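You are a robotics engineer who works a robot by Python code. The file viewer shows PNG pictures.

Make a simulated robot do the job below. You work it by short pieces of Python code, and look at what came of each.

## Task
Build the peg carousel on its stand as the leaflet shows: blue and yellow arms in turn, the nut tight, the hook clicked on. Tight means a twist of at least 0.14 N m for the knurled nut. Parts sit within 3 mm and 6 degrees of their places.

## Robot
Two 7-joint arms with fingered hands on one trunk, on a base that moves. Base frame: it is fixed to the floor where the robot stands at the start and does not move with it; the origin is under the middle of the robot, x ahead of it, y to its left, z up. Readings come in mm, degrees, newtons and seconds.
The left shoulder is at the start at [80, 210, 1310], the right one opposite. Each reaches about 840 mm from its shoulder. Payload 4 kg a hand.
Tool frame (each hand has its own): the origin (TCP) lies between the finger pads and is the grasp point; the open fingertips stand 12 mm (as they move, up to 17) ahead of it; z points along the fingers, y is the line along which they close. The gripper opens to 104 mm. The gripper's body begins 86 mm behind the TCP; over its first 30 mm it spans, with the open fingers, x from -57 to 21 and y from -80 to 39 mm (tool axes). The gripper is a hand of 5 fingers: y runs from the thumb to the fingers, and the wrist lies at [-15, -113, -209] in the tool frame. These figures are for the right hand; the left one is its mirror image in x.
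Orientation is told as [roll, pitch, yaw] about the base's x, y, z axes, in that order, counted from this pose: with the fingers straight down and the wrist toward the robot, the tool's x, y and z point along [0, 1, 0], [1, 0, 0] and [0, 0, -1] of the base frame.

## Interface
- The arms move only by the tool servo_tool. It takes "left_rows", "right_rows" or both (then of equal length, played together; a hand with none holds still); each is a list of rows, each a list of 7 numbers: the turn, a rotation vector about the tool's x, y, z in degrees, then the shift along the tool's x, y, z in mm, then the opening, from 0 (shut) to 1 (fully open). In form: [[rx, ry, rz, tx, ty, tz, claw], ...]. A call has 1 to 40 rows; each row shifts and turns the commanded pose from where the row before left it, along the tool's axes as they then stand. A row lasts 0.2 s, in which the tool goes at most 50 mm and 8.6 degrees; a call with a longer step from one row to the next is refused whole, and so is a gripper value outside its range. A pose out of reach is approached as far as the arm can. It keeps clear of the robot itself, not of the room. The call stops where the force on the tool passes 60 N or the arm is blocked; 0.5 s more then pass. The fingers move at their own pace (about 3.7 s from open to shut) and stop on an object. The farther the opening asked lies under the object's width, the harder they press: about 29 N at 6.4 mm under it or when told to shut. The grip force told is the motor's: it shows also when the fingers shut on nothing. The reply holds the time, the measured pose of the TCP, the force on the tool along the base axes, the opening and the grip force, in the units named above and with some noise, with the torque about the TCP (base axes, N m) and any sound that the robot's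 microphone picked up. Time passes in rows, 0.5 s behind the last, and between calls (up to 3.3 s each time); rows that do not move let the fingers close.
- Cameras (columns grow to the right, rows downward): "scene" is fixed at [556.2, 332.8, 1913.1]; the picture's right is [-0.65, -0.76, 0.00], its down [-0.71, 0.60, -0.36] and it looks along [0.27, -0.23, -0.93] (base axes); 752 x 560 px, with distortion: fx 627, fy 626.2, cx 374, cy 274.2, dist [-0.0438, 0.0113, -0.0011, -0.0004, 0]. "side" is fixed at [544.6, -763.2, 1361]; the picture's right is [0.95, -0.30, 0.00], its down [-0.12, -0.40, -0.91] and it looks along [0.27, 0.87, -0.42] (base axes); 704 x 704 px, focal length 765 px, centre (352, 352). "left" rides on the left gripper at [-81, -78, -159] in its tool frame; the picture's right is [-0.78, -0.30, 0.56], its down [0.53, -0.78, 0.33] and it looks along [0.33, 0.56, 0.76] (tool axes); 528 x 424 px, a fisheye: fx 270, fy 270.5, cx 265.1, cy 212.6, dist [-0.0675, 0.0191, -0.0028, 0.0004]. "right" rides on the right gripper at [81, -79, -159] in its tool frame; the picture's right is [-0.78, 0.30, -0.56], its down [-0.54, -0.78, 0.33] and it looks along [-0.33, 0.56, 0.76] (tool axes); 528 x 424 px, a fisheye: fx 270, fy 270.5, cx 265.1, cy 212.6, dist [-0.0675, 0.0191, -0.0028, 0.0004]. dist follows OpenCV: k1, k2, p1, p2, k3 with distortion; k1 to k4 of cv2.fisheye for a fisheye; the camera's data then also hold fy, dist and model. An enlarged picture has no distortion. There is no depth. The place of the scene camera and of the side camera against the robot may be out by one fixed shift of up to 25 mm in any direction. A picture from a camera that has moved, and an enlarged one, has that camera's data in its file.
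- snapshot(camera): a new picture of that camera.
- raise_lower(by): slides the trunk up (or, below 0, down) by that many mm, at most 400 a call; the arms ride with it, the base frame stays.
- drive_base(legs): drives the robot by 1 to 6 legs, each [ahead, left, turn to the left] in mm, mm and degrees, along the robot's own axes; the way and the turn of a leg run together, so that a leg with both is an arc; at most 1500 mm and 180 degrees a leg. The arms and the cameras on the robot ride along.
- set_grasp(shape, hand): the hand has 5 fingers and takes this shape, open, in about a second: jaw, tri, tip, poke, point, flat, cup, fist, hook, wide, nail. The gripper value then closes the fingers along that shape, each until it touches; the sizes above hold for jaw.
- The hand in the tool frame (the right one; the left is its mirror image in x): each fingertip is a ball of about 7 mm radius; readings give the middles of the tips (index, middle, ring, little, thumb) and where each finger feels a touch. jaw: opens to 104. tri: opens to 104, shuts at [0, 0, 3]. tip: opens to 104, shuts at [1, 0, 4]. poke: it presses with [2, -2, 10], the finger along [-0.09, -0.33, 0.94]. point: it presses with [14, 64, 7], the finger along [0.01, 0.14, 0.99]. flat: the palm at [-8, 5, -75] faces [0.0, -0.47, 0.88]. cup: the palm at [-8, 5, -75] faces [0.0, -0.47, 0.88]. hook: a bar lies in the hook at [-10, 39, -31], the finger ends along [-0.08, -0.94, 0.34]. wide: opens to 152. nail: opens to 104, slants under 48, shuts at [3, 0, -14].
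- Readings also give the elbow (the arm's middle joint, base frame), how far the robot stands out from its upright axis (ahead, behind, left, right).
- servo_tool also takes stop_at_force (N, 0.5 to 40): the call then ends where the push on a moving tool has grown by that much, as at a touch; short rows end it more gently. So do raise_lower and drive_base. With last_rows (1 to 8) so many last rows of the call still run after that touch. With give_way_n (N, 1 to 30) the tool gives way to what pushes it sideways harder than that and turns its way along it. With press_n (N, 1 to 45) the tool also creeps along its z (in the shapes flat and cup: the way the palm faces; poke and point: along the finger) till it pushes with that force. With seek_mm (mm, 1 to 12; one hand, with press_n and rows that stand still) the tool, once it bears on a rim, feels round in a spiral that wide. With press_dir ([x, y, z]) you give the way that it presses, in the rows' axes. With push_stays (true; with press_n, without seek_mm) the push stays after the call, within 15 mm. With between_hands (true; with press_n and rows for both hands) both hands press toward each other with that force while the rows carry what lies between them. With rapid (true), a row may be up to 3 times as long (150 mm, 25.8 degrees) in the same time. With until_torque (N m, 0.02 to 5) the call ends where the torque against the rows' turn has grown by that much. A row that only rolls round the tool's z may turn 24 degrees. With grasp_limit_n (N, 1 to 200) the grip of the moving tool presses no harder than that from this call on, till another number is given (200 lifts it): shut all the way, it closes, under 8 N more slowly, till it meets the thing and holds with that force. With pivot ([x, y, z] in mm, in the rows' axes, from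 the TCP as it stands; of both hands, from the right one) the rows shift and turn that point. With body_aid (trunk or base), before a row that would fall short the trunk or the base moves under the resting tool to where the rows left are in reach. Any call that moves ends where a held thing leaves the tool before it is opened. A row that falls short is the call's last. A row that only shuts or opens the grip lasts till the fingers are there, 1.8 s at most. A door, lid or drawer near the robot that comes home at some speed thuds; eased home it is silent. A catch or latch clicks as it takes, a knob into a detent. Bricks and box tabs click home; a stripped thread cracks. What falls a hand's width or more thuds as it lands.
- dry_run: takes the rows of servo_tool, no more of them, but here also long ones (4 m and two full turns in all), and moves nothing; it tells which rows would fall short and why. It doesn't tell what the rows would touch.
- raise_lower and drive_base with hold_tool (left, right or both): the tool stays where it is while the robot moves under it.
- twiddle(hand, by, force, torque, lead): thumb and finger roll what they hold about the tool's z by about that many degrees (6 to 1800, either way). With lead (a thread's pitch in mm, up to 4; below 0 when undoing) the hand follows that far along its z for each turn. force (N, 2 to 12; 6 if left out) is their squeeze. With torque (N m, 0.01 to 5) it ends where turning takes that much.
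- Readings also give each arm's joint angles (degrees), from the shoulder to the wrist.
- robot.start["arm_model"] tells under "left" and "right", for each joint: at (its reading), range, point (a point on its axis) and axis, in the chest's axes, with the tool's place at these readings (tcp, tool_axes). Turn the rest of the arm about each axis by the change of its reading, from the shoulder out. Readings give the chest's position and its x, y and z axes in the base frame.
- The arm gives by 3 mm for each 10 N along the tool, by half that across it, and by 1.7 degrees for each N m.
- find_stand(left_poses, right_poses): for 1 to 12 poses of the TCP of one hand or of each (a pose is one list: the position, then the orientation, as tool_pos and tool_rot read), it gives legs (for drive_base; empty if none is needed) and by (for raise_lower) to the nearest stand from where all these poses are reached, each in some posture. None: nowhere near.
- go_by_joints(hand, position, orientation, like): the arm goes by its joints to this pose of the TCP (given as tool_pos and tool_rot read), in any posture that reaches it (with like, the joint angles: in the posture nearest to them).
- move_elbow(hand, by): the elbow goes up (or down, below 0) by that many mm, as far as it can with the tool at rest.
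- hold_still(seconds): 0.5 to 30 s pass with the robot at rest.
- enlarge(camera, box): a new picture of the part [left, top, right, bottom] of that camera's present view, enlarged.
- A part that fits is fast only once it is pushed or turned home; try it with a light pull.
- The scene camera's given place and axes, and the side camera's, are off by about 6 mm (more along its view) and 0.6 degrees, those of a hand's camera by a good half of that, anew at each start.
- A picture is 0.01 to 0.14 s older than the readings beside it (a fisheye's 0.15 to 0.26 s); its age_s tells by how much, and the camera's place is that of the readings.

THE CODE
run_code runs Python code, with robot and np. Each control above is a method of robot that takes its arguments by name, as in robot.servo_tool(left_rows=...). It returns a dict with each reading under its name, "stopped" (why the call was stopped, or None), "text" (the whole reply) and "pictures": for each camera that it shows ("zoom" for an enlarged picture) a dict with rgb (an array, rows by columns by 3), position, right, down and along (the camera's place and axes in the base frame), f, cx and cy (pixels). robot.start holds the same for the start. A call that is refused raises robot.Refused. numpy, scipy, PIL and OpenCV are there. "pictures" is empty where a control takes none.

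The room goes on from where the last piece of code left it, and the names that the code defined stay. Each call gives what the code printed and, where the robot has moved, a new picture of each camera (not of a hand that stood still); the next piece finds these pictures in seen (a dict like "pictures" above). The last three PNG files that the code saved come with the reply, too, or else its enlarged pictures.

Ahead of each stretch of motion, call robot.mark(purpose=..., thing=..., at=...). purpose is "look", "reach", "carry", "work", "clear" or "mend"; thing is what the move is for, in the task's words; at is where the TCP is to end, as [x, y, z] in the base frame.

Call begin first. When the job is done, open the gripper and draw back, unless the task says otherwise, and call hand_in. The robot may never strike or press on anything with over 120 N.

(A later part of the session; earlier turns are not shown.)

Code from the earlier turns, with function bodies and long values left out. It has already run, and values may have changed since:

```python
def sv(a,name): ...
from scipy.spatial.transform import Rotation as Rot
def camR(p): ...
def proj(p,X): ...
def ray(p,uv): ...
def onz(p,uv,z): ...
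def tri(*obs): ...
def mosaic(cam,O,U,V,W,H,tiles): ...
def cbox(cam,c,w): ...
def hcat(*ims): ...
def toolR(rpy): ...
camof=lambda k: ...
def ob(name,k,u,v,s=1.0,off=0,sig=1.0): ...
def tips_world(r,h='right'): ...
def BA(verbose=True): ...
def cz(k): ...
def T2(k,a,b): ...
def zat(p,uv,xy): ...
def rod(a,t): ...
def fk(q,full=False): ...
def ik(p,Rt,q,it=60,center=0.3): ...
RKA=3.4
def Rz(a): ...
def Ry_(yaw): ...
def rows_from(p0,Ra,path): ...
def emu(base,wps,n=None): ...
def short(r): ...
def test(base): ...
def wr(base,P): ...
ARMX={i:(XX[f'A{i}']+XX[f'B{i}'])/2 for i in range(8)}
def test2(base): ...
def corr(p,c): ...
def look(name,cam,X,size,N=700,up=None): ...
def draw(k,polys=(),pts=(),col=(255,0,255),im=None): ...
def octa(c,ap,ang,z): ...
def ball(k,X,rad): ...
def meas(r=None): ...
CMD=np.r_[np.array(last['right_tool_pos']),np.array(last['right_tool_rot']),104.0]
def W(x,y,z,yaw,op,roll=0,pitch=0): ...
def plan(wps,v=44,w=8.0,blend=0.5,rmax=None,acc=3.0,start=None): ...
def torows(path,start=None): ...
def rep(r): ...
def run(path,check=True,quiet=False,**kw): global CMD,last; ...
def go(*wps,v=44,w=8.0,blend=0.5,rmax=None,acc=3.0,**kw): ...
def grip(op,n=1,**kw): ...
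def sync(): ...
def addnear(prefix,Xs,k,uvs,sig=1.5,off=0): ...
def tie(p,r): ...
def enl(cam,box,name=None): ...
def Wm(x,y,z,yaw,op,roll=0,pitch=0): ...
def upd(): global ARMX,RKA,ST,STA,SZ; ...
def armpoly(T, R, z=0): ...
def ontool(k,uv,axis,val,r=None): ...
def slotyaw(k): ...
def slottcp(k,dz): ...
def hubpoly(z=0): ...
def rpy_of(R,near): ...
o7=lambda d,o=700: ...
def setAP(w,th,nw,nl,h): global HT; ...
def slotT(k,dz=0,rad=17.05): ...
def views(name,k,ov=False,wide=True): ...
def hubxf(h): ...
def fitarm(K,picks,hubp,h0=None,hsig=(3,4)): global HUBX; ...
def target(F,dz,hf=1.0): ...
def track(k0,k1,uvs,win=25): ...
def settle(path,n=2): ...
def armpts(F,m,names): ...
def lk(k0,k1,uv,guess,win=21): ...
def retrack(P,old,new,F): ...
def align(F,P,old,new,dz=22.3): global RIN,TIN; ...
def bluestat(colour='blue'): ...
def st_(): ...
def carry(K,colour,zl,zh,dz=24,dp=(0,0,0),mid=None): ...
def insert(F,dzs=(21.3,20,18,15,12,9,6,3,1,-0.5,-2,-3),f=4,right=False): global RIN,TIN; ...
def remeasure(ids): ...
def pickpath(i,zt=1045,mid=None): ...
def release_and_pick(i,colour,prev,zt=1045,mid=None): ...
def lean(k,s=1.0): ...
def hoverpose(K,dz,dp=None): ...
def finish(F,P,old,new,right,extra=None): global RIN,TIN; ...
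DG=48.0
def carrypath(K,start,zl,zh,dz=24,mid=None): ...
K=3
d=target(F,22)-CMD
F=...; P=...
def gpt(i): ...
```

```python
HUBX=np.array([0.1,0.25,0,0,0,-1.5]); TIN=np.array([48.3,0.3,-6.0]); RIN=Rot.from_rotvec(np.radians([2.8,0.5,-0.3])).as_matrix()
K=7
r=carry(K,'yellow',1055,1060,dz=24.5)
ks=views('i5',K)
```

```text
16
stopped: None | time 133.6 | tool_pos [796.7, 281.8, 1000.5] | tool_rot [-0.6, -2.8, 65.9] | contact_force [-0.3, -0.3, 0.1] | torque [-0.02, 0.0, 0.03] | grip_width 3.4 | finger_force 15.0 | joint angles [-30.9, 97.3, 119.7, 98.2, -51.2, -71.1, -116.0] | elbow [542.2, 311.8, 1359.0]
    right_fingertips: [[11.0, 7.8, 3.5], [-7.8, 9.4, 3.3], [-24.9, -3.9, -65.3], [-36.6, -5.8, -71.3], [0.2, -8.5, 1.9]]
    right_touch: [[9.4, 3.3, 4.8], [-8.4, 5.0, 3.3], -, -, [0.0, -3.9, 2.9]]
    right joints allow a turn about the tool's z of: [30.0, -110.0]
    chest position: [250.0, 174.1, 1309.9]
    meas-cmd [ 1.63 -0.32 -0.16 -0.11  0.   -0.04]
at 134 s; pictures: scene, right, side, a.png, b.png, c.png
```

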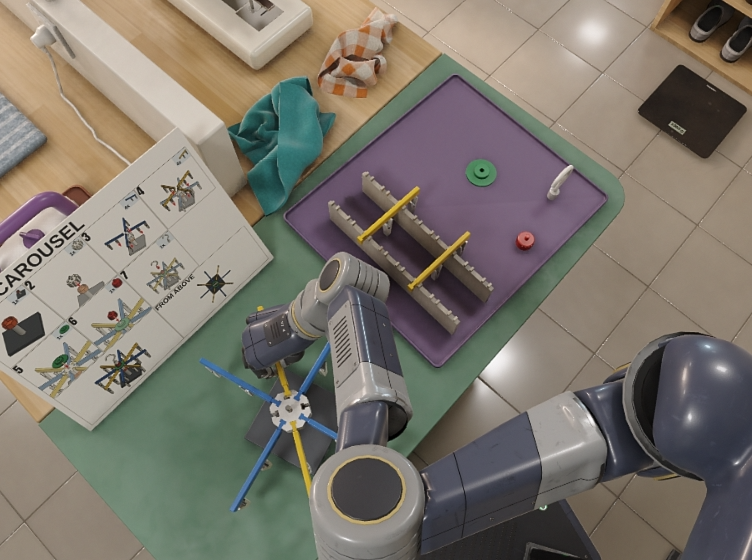

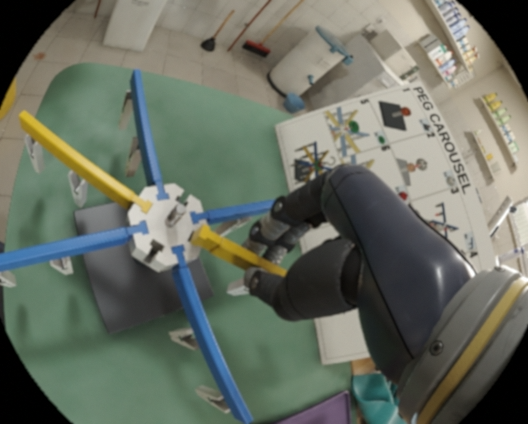

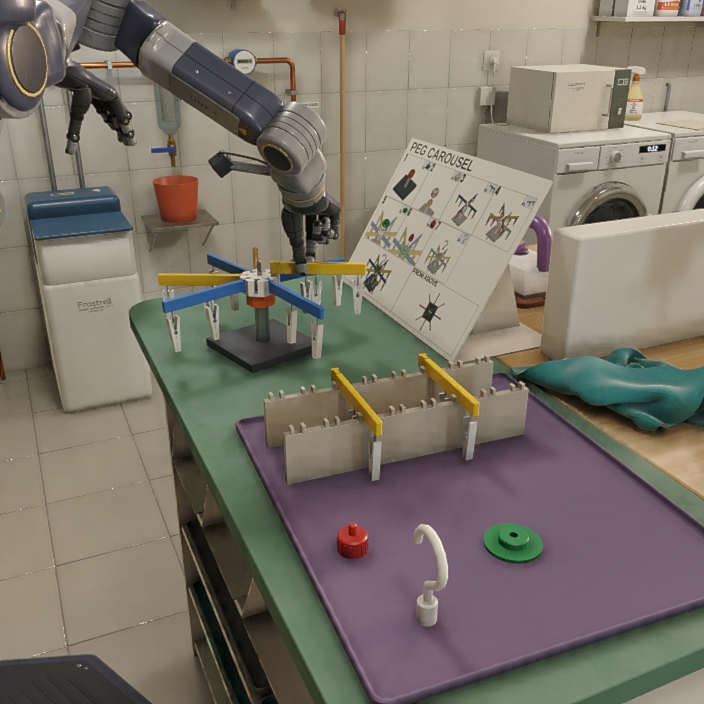

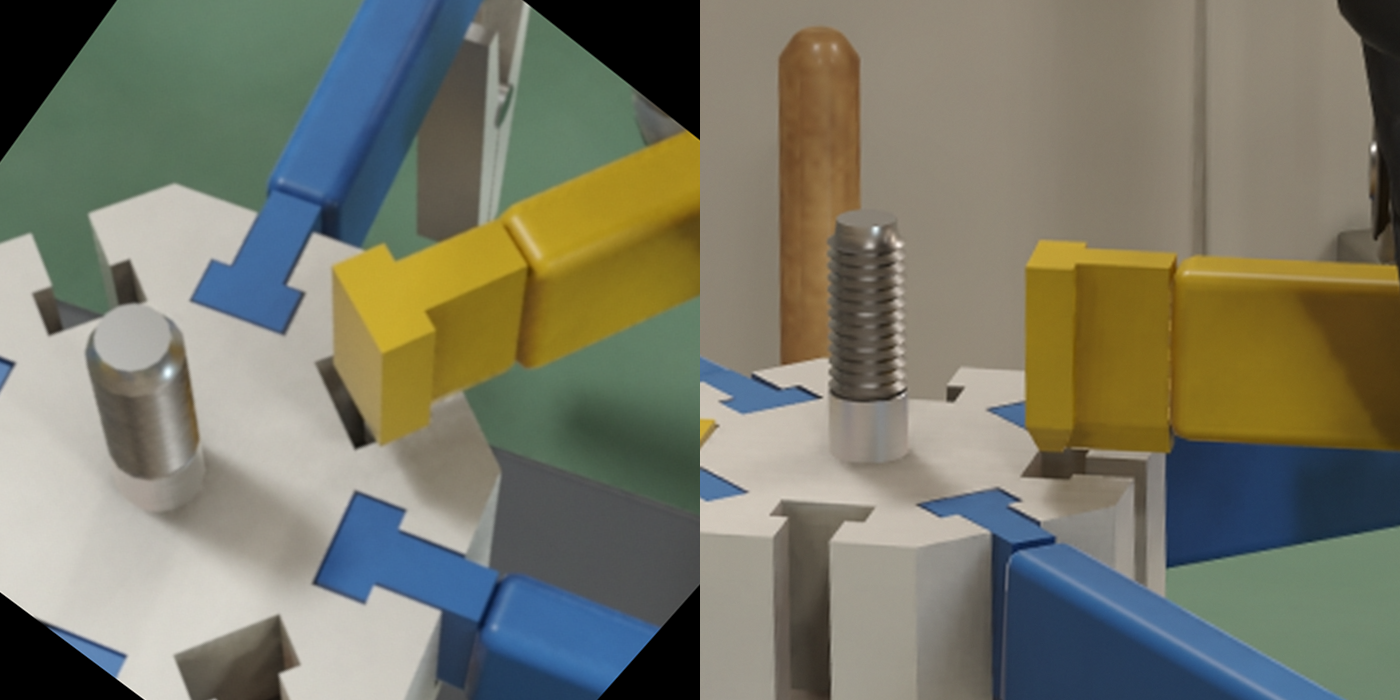

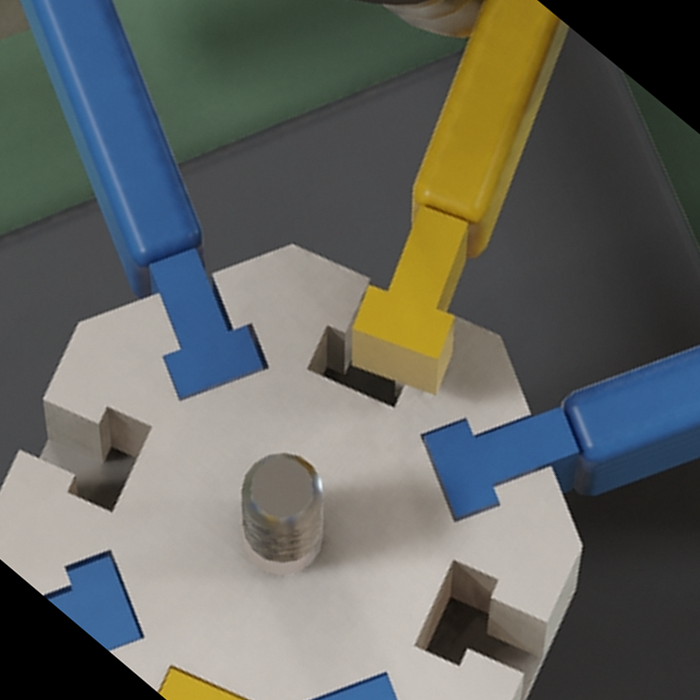

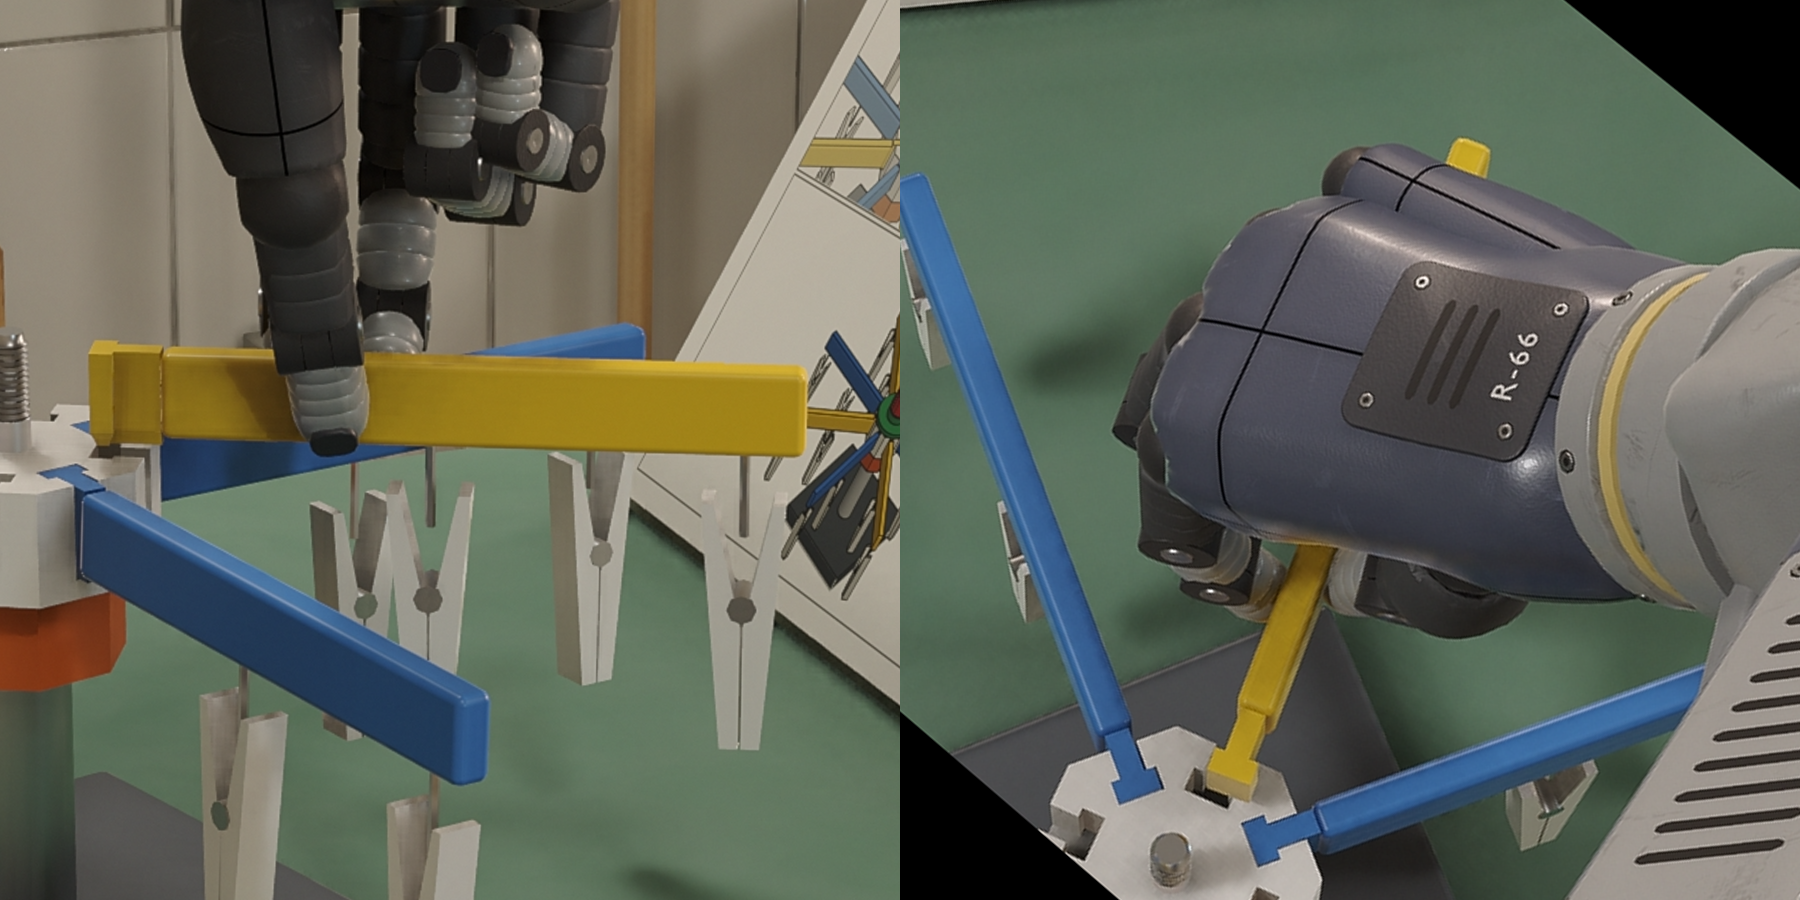

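```python
P=({'i5_r':{'F+':(332,267),'F-':(382,354),'B-':(434,331),'B+':(384,244),'Fb-':(381,446),'N-':(525,265),'N+':(500,222),'Bb-':(430,423)},
 'i5_sd':o7({'F-':(1027,265),'B-':(1075,267),'F+':(1040,240),'B+':(1086,242),'Fb-':(1026,427),'Bb-':(1073,429)}),
 'i5_sc':{'F+':(353,328),'F-':(439,359),'B-':(454,315),'B+':(369,284),'Fb+':(353,364),'Fb-':(437,394)},
 'i5w_sd':{'tip':(803,371),'tipb-':(800,456)},'i5w_sc':{'tip':(571,141)}},
 {'i5_r':[(176,183),(88,214),(31,234),(501,474),(357,449),(315,363),(355,491),(312,584),(279,615),(174,656),(286,334),(190,299),(133,337),(50,335)],
  'i5_sd':o7([(773,537),(831,544),(917,547),(874,507),(781,501),(748,491),(866,217),(917,505),(822,397)]),
  'i5_sc':[(293,244),(78,322),(500,335),(582,547),(180,399),(268,367),(308,370),(393,408),(421,435),(455,521),(454,561),(415,645),(282,487),(152,427),(112,511),(109,550),(144,637)]})
F=fitarm(7,*P)
d=target(F,22)-CMD; print(d)
if abs(d[:6]).max()<5: F,P=finish(F,P,'i5','i5b',False)
```

```text
i5_r {'F+': [1.8, 0.2], 'F-': [0.9, -0.5], 'B-': [2.1, -1.1], 'B+': [2.1, 0.6], 'Fb-': [2.5, 0.0], 'N-': [-0.1, -0.2], 'N+': [-2.0, -0.6], 'Bb-': [2.3, 1.0]}
  i5_sd {'F-': [-1.0, 0.7], 'B-': [-1.9, 1.0], 'F+': [-0.1, -1.1], 'B+': [0.7, -0.8], 'Fb-': [-0.0, -0.3], 'Bb-': [-0.1, 0.1]}
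  i5_sc {'F+': [-0.1, 0.5], 'F-': [-2.0, -0.2], 'B-': [-0.6, 0.0], 'B+': [0.4, 0.8], 'Fb+': [-1.6, 1.4], 'Fb-': [-3.0, 1.2]}
  i5w_sd {'tip': [-4.7, -2.3], 'tipb-': [-3.9, 0.2]}
  i5w_sc {'tip': [0.3, 4.8]}
  hub i5_r [1.8 0.7 2.7 4.8 2.3 0.9 0.8 0.5 2.2 0.5 2.1 1.6 3.9 0.9]
  hub i5_sd [2.  3.9 1.6 0.8 1.7 1.  3.1 0.3 0.7]
  hub i5_sc [0.9 1.1 1.  1.8 0.3 0.7 2.4 2.8 1.8 1.2 1.2 1.8 2.2 2.4 1.6 0.9 1.8]
in hand [49.29 -4.98 -6.33  2.95  0.65 -3.95] +- [0.16 0.21 0.23 0.34 0.18 0.21]
hub [ 0.15  0.29  0.16 -0.04  0.1  -1.92] +- [0.16 0.2  0.22 0.18 0.22 0.12]
{'right': array([ 1.42,  0.92,  0.19, -0.25, -0.99, -0.42]), 'scene': array([ 0.05,  0.01,  0.01,  0.02, -0.  , -0.02]), 'side': array([-0.59, -0.04, -0.02,  0.01,  0.05,  0.06])}
T in slot frame (inward, y, down) [ -0.74  -3.99 -23.47] bottom [-0.79 -4.03 -3.47] rot [ 0.11 -0.13 -4.02]
[-0.24  0.69 -1.57  0.12 -0.1  -4.03  0.  ]
stopped: None | time 134.7 | tool_pos [796.6, 282.3, 999.3] | tool_rot [-0.6, -3.0, 62.0] | contact_force [-0.3, 0.2, -0.5] | torque [-0.02, 0.03, -0.01] | grip_width 3.8 | finger_force 14.6 | joint angles [-32.0, 98.4, 120.9, 99.7, -49.8, -67.8, -114.4] | elbow [540.9, 314.9, 1364.1]
    right_mean force: [0.3, -0.35, -0.2]
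    right_fingertips: [[11.0, 7.8, 3.5], [-7.8, 9.4, 3.3], [-24.9, -3.9, -65.3], [-36.6, -5.8, -71.3], [0.2, -8.5, 1.9]]
    right_touch: [[9.3, 4.4, 4.4], [-7.3, 4.9, 3.8], -, -, [-0.3, -4.2, 2.4]]
    right joints allow a turn about the tool's z of: [30.0, -110.0]
    chest position: [250.7, 173.0, 1307.2]
    meas-cmd [ 1.77 -0.51  0.21 -0.23 -0.1   0.09]
  i5b_r {'F-': [0.3, -0.7], 'B-': [1.8, -1.2], 'B+': [0.6, -0.5], 'N-': [-0.4, -0.3], 'N+': [-2.3, -0.9], 'Bb-': [-0.7, 1.9]}
  i5b_sd {'F-': [-1.2, 1.9], 'B-': [-2.2, 2.5], 'F+': [1.7, -0.2], 'B+': [2.0, 0.1], 'Fb-': [-0.9, -4.0], 'Bb-': [1.3, 0.2]}
  i5b_sc {'F+': [1.0, 1.0], 'F-': [-0.7, 0.6], 'B-': [1.6, -0.5]}
  i5bw_sd {'tip': [-2.8, -2.4], 'tipb-': [-2.8, -0.5]}
  i5bw_sc {'tip': [-0.6, 4.6]}
  hub i5b_r [ 1.5  0.4  4.2  0.4  1.4  1.   0.9  3.1  2.   0.7  2.5 10.7  2.1]
  hub i5b_sd [1.7 4.4 1.5 0.8 1.6 1.3 1.7 1.2 0.4]
  hub i5b_sc [1.2 1.3 1.1 1.7 0.3 1.1 2.2 2.7 1.2 0.6 0.9 1.5 2.5 1.5 0.9 1.7]
in hand [49.39 -4.   -6.09  2.61  0.43 -3.39] +- [0.16 0.21 0.23 0.53 0.19 0.22]
hub [ 0.06  0.34  0.17 -0.3  -0.29 -1.92] +- [0.15 0.2  0.23 0.2  0.24 0.12]
{'right': array([ 0.51,  0.72,  1.  , -0.16, -0.24, -0.55]), 'scene': array([ 0.  ,  0.04, -0.01, -0.04,  0.01, -0.03]), 'side': array([-0.51, -0.05, -0.02,  0.06,  0.01,  0.07])}
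T in slot frame (inward, y, down) [ -0.44   0.73 -21.92] bottom [-0.4   0.91 -1.93] rot [-0.52  0.12  0.43]
rest [-0.56 -0.19  0.16 -0.15  0.52  0.44  0.  ] 18
stopped: None | time 137.6 | tool_pos [795.6, 282.4, 975.2] | tool_rot [-0.4, -2.5, 62.4] | contact_force [0.1, -0.4, 2.2] | torque [0.04, 0.03, 0.02] | grip_width 4.2 | finger_force 14.8 | joint angles [-30.8, 94.9, 123.4, 97.3, -47.1, -66.8, -116.1] | elbow [547.4, 310.8, 1347.3]
    right_fingertips: [[9.4, 8.4, 4.0], [-10.0, 9.1, 4.6], [-24.9, -3.9, -65.3], [-36.6, -5.8, -71.3], [0.2, -8.5, 1.9]]
    right_touch: [[8.8, 4.3, 4.5], [-10.2, 4.6, 3.7], -, -, [-0.1, -3.9, 2.8]]
    right joints allow a turn about the tool's z of: [40.0, -110.0]
    chest position: [251.8, 174.6, 1310.9]
    meas-cmd [ 1.21 -0.09  0.95  0.12 -0.12  0.05]
at 138 s; pictures: scene, right, side, c.png, a.png, b.png
```

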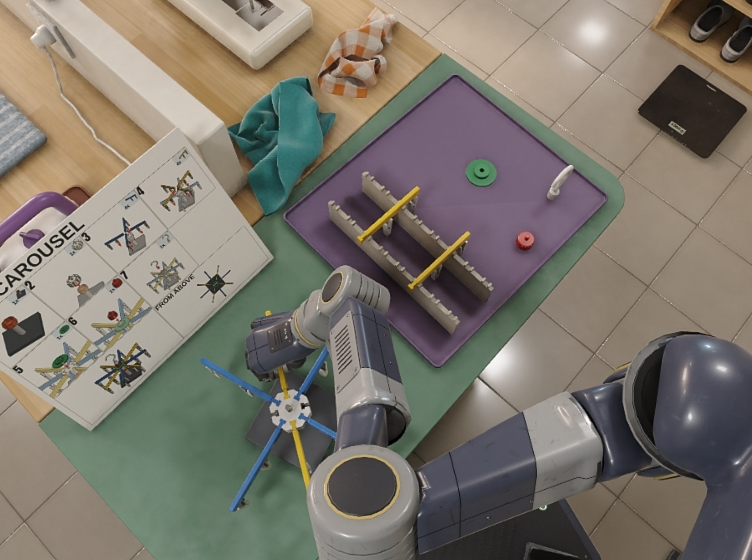

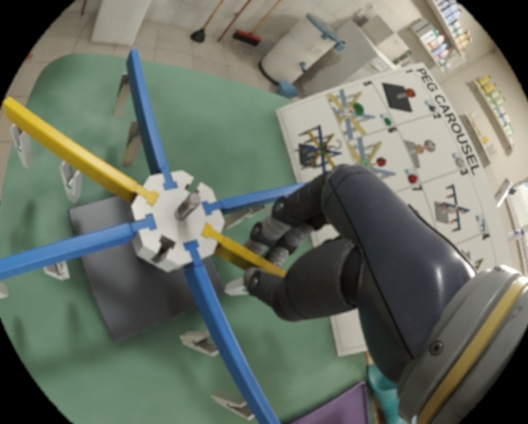

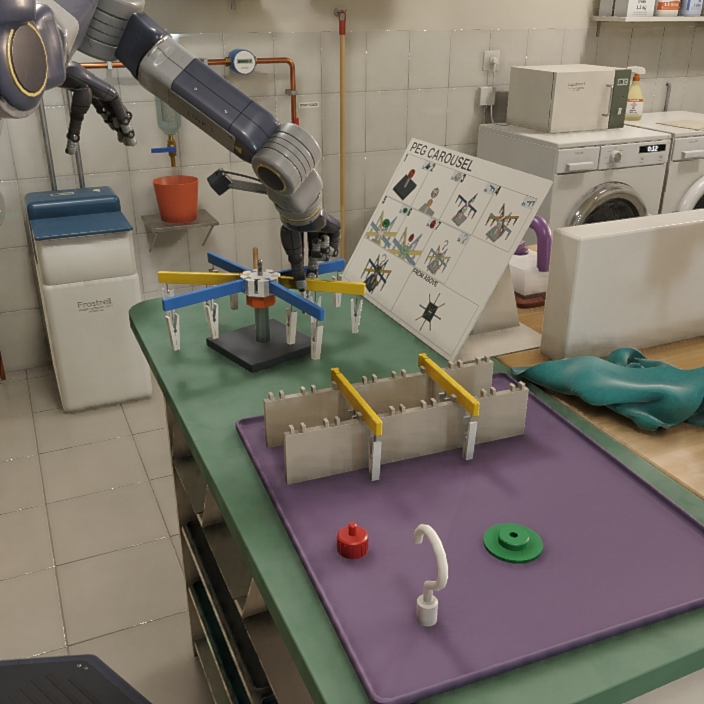

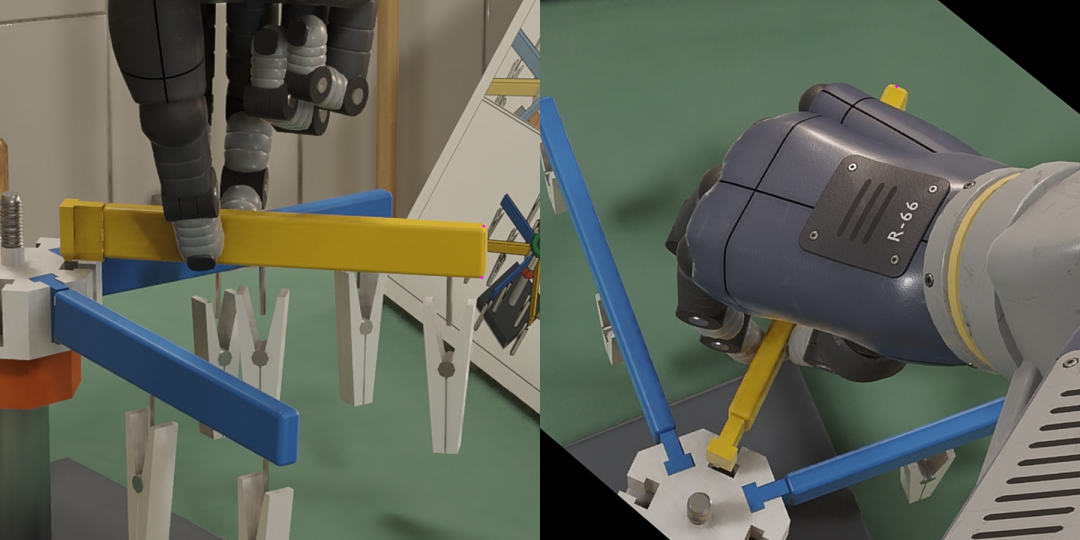

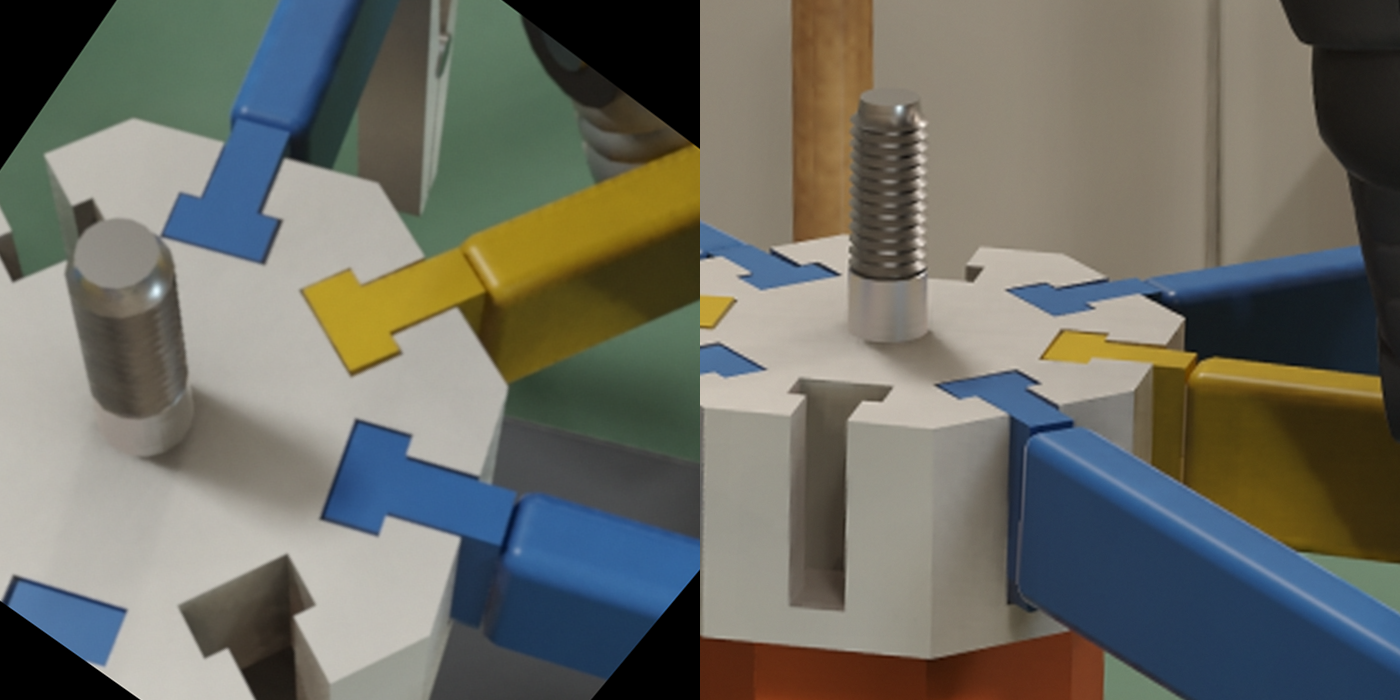

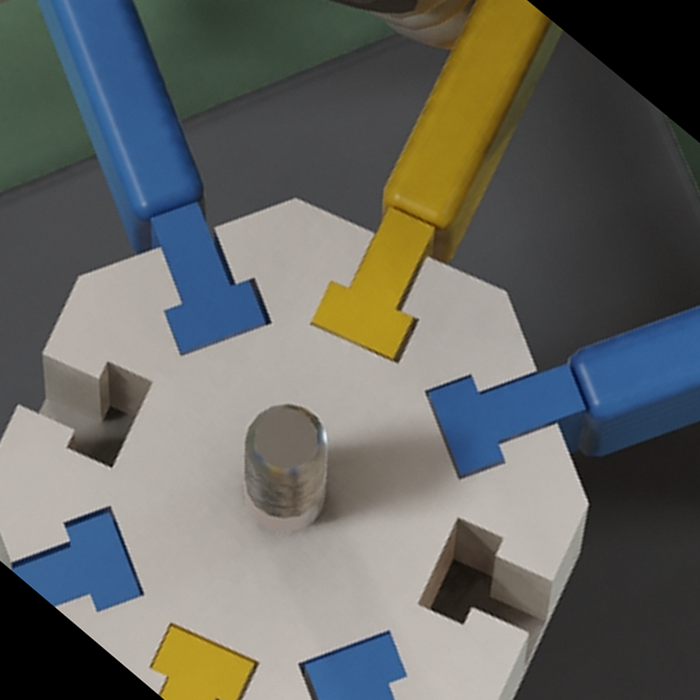

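```python
remeasure([2,5])
release_and_pick(5,'yellow','yellow arm',zt=1030)
```

```text
2 [-1.68 -0.57  0.  ]
5 [-1.75 -0.21 -0.  ]
open 16.3 0.1 [0.9, -0.5, 0.2] None
off [-0.78 -2.3  -0.91]
stopped: None | time 144.2 | tool_pos [895.4, -1.5, 941.4] | tool_rot [0.1, 0.3, 3.4] | contact_force [0.4, -0.8, -0.5] | torque [0.01, -0.01, -0.04] | grip_width 11.7 | finger_force 0.1 | joint angles [1.2, 86.9, 121.0, 91.1, -41.3, -51.2, -91.2] | elbow [674.0, 210.5, 1300.8]
    right_fingertips: [[8.6, 14.0, 3.5], [-9.6, 13.6, 3.8], [-25.2, -6.9, -55.7], [-35.3, -7.5, -61.9], [0.1, -13.5, 3.2]]
    right joints allow a turn about the tool's z of: [40.0, -150.0]
    chest position: [250.9, 173.9, 1309.9]
    meas-cmd [-0.31  0.04  0.07  0.1   0.3   0.13]
arm in tool [46.72 -1.11 -5.02]
stopped: None | time 145.7 | tool_pos [895.3, -1.5, 941.6] | tool_rot [0.1, 0.3, 3.4] | contact_force [-0.7, -0.1, -0.2] | torque [0.0, 0.02, 0.0] | grip_width 2.1 | finger_force 15.3 | joint angles [1.2, 86.9, 121.0, 91.2, -41.3, -51.2, -91.2] | elbow [674.0, 210.5, 1300.8]
    right_mean force: [-0.19, -0.15, 0.08]
    right_fingertips: [[8.0, 9.1, 4.1], [-7.5, 8.5, 4.3], [-24.3, -6.8, -62.7], [-35.2, -7.1, -68.2], [0.6, -8.8, 2.5]]
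    right_touch: [[8.1, 4.9, 4.2], [-7.7, 3.0, 3.7], -, -, [0.3, -3.4, 3.4]]
    right joints allow a turn about the tool's z of: [40.0, -150.0]
    chest position: [250.9, 173.9, 1309.9]
    meas-cmd [-0.41  0.04  0.27  0.1   0.3   0.13]
at 146 s; pictures: scene, right, side, a.png, b.png
```

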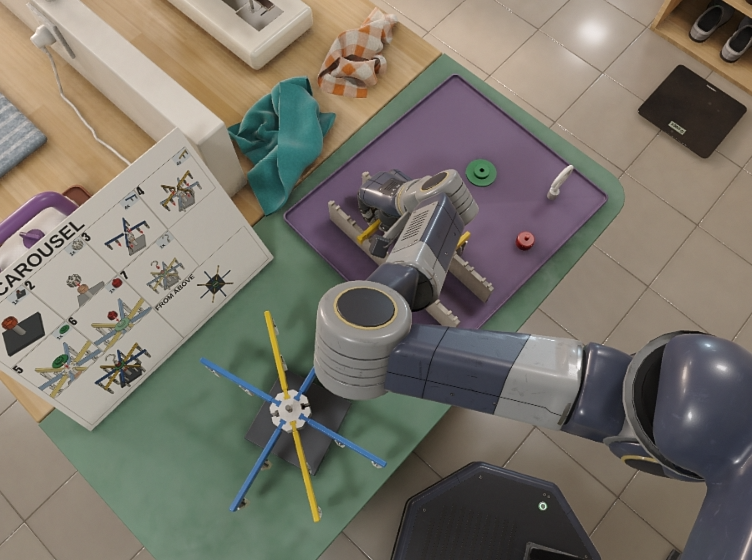

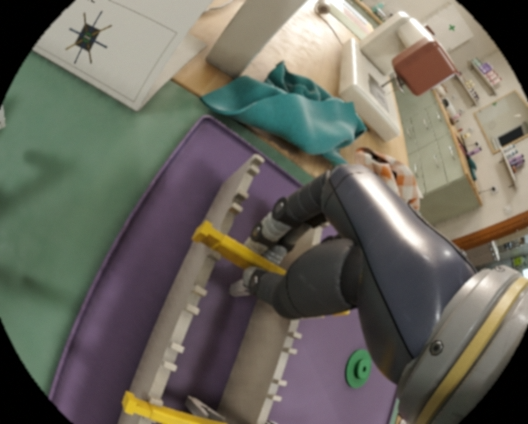

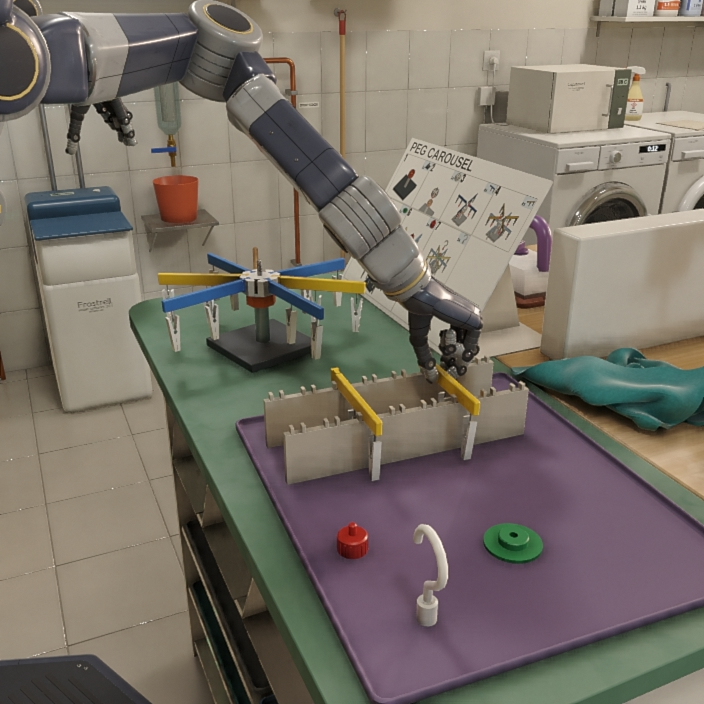

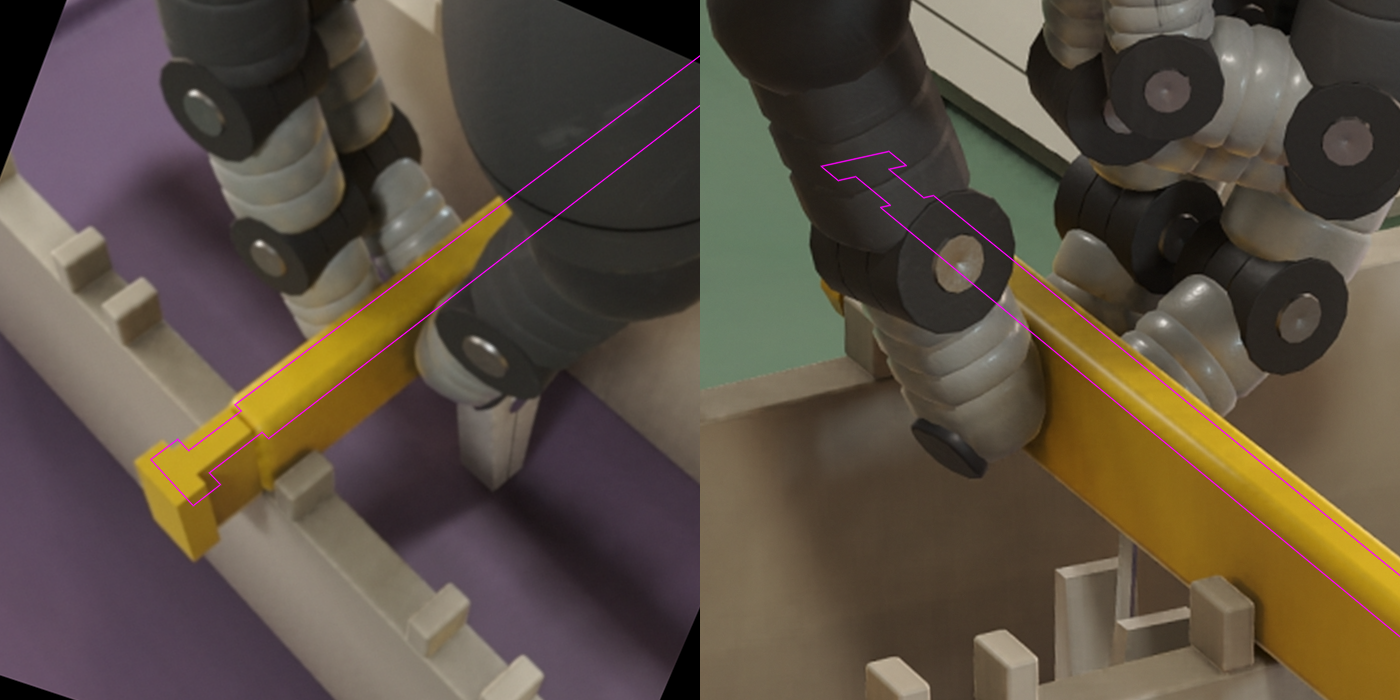

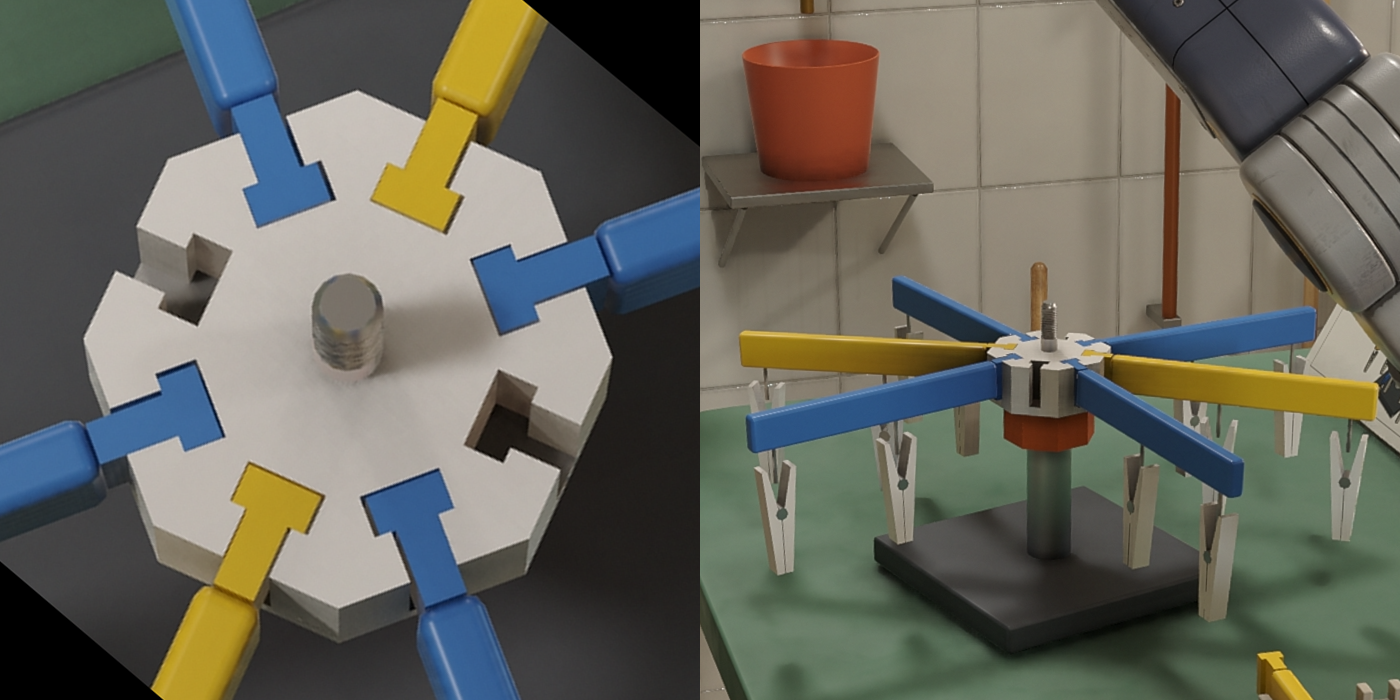

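```python
HUBX=np.array([0.15,0.3,0.1,0,0,-2.1]); TIN=np.array([48.8,-1.2,-5.8]); RIN=Rot.from_rotvec(np.radians([3.2,0.5,-1.8])).as_matrix()
K=1
r=carry(K,'yellow',1075,1082,dz=24.5)
ks=views('i6',K)
```

```text
27
stopped: None | time 151.6 | tool_pos [762.4, 369.8, 999.7] | tool_rot [-0.7, -3.1, 153.5] | contact_force [0.3, -0.3, -0.1] | torque [-0.03, -0.01, -0.03] | grip_width 1.6 | finger_force 15.5 | joint angles [-19.3, 89.0, 118.0, 44.5, -85.8, -102.2, -144.4] | elbow [597.5, 286.0, 1316.7]
    right_fingertips: [[8.0, 9.1, 4.1], [-7.5, 8.5, 4.3], [-24.3, -5.1, -65.6], [-37.3, -4.9, -71.3], [0.6, -8.8, 2.5]]
    right_touch: [[8.0, 5.0, 4.2], [-7.7, 4.2, 3.2], -, -, [0.7, -4.0, 2.8]]
    right joints allow a turn about the tool's z of: [90.0, -50.0]
    chest position: [250.7, 174.3, 1310.0]
    meas-cmd [-0.2   0.98 -1.31 -0.25  0.11 -0.34]
at 152 s; pictures: scene, right, side, a.png, b.png, c.png
```

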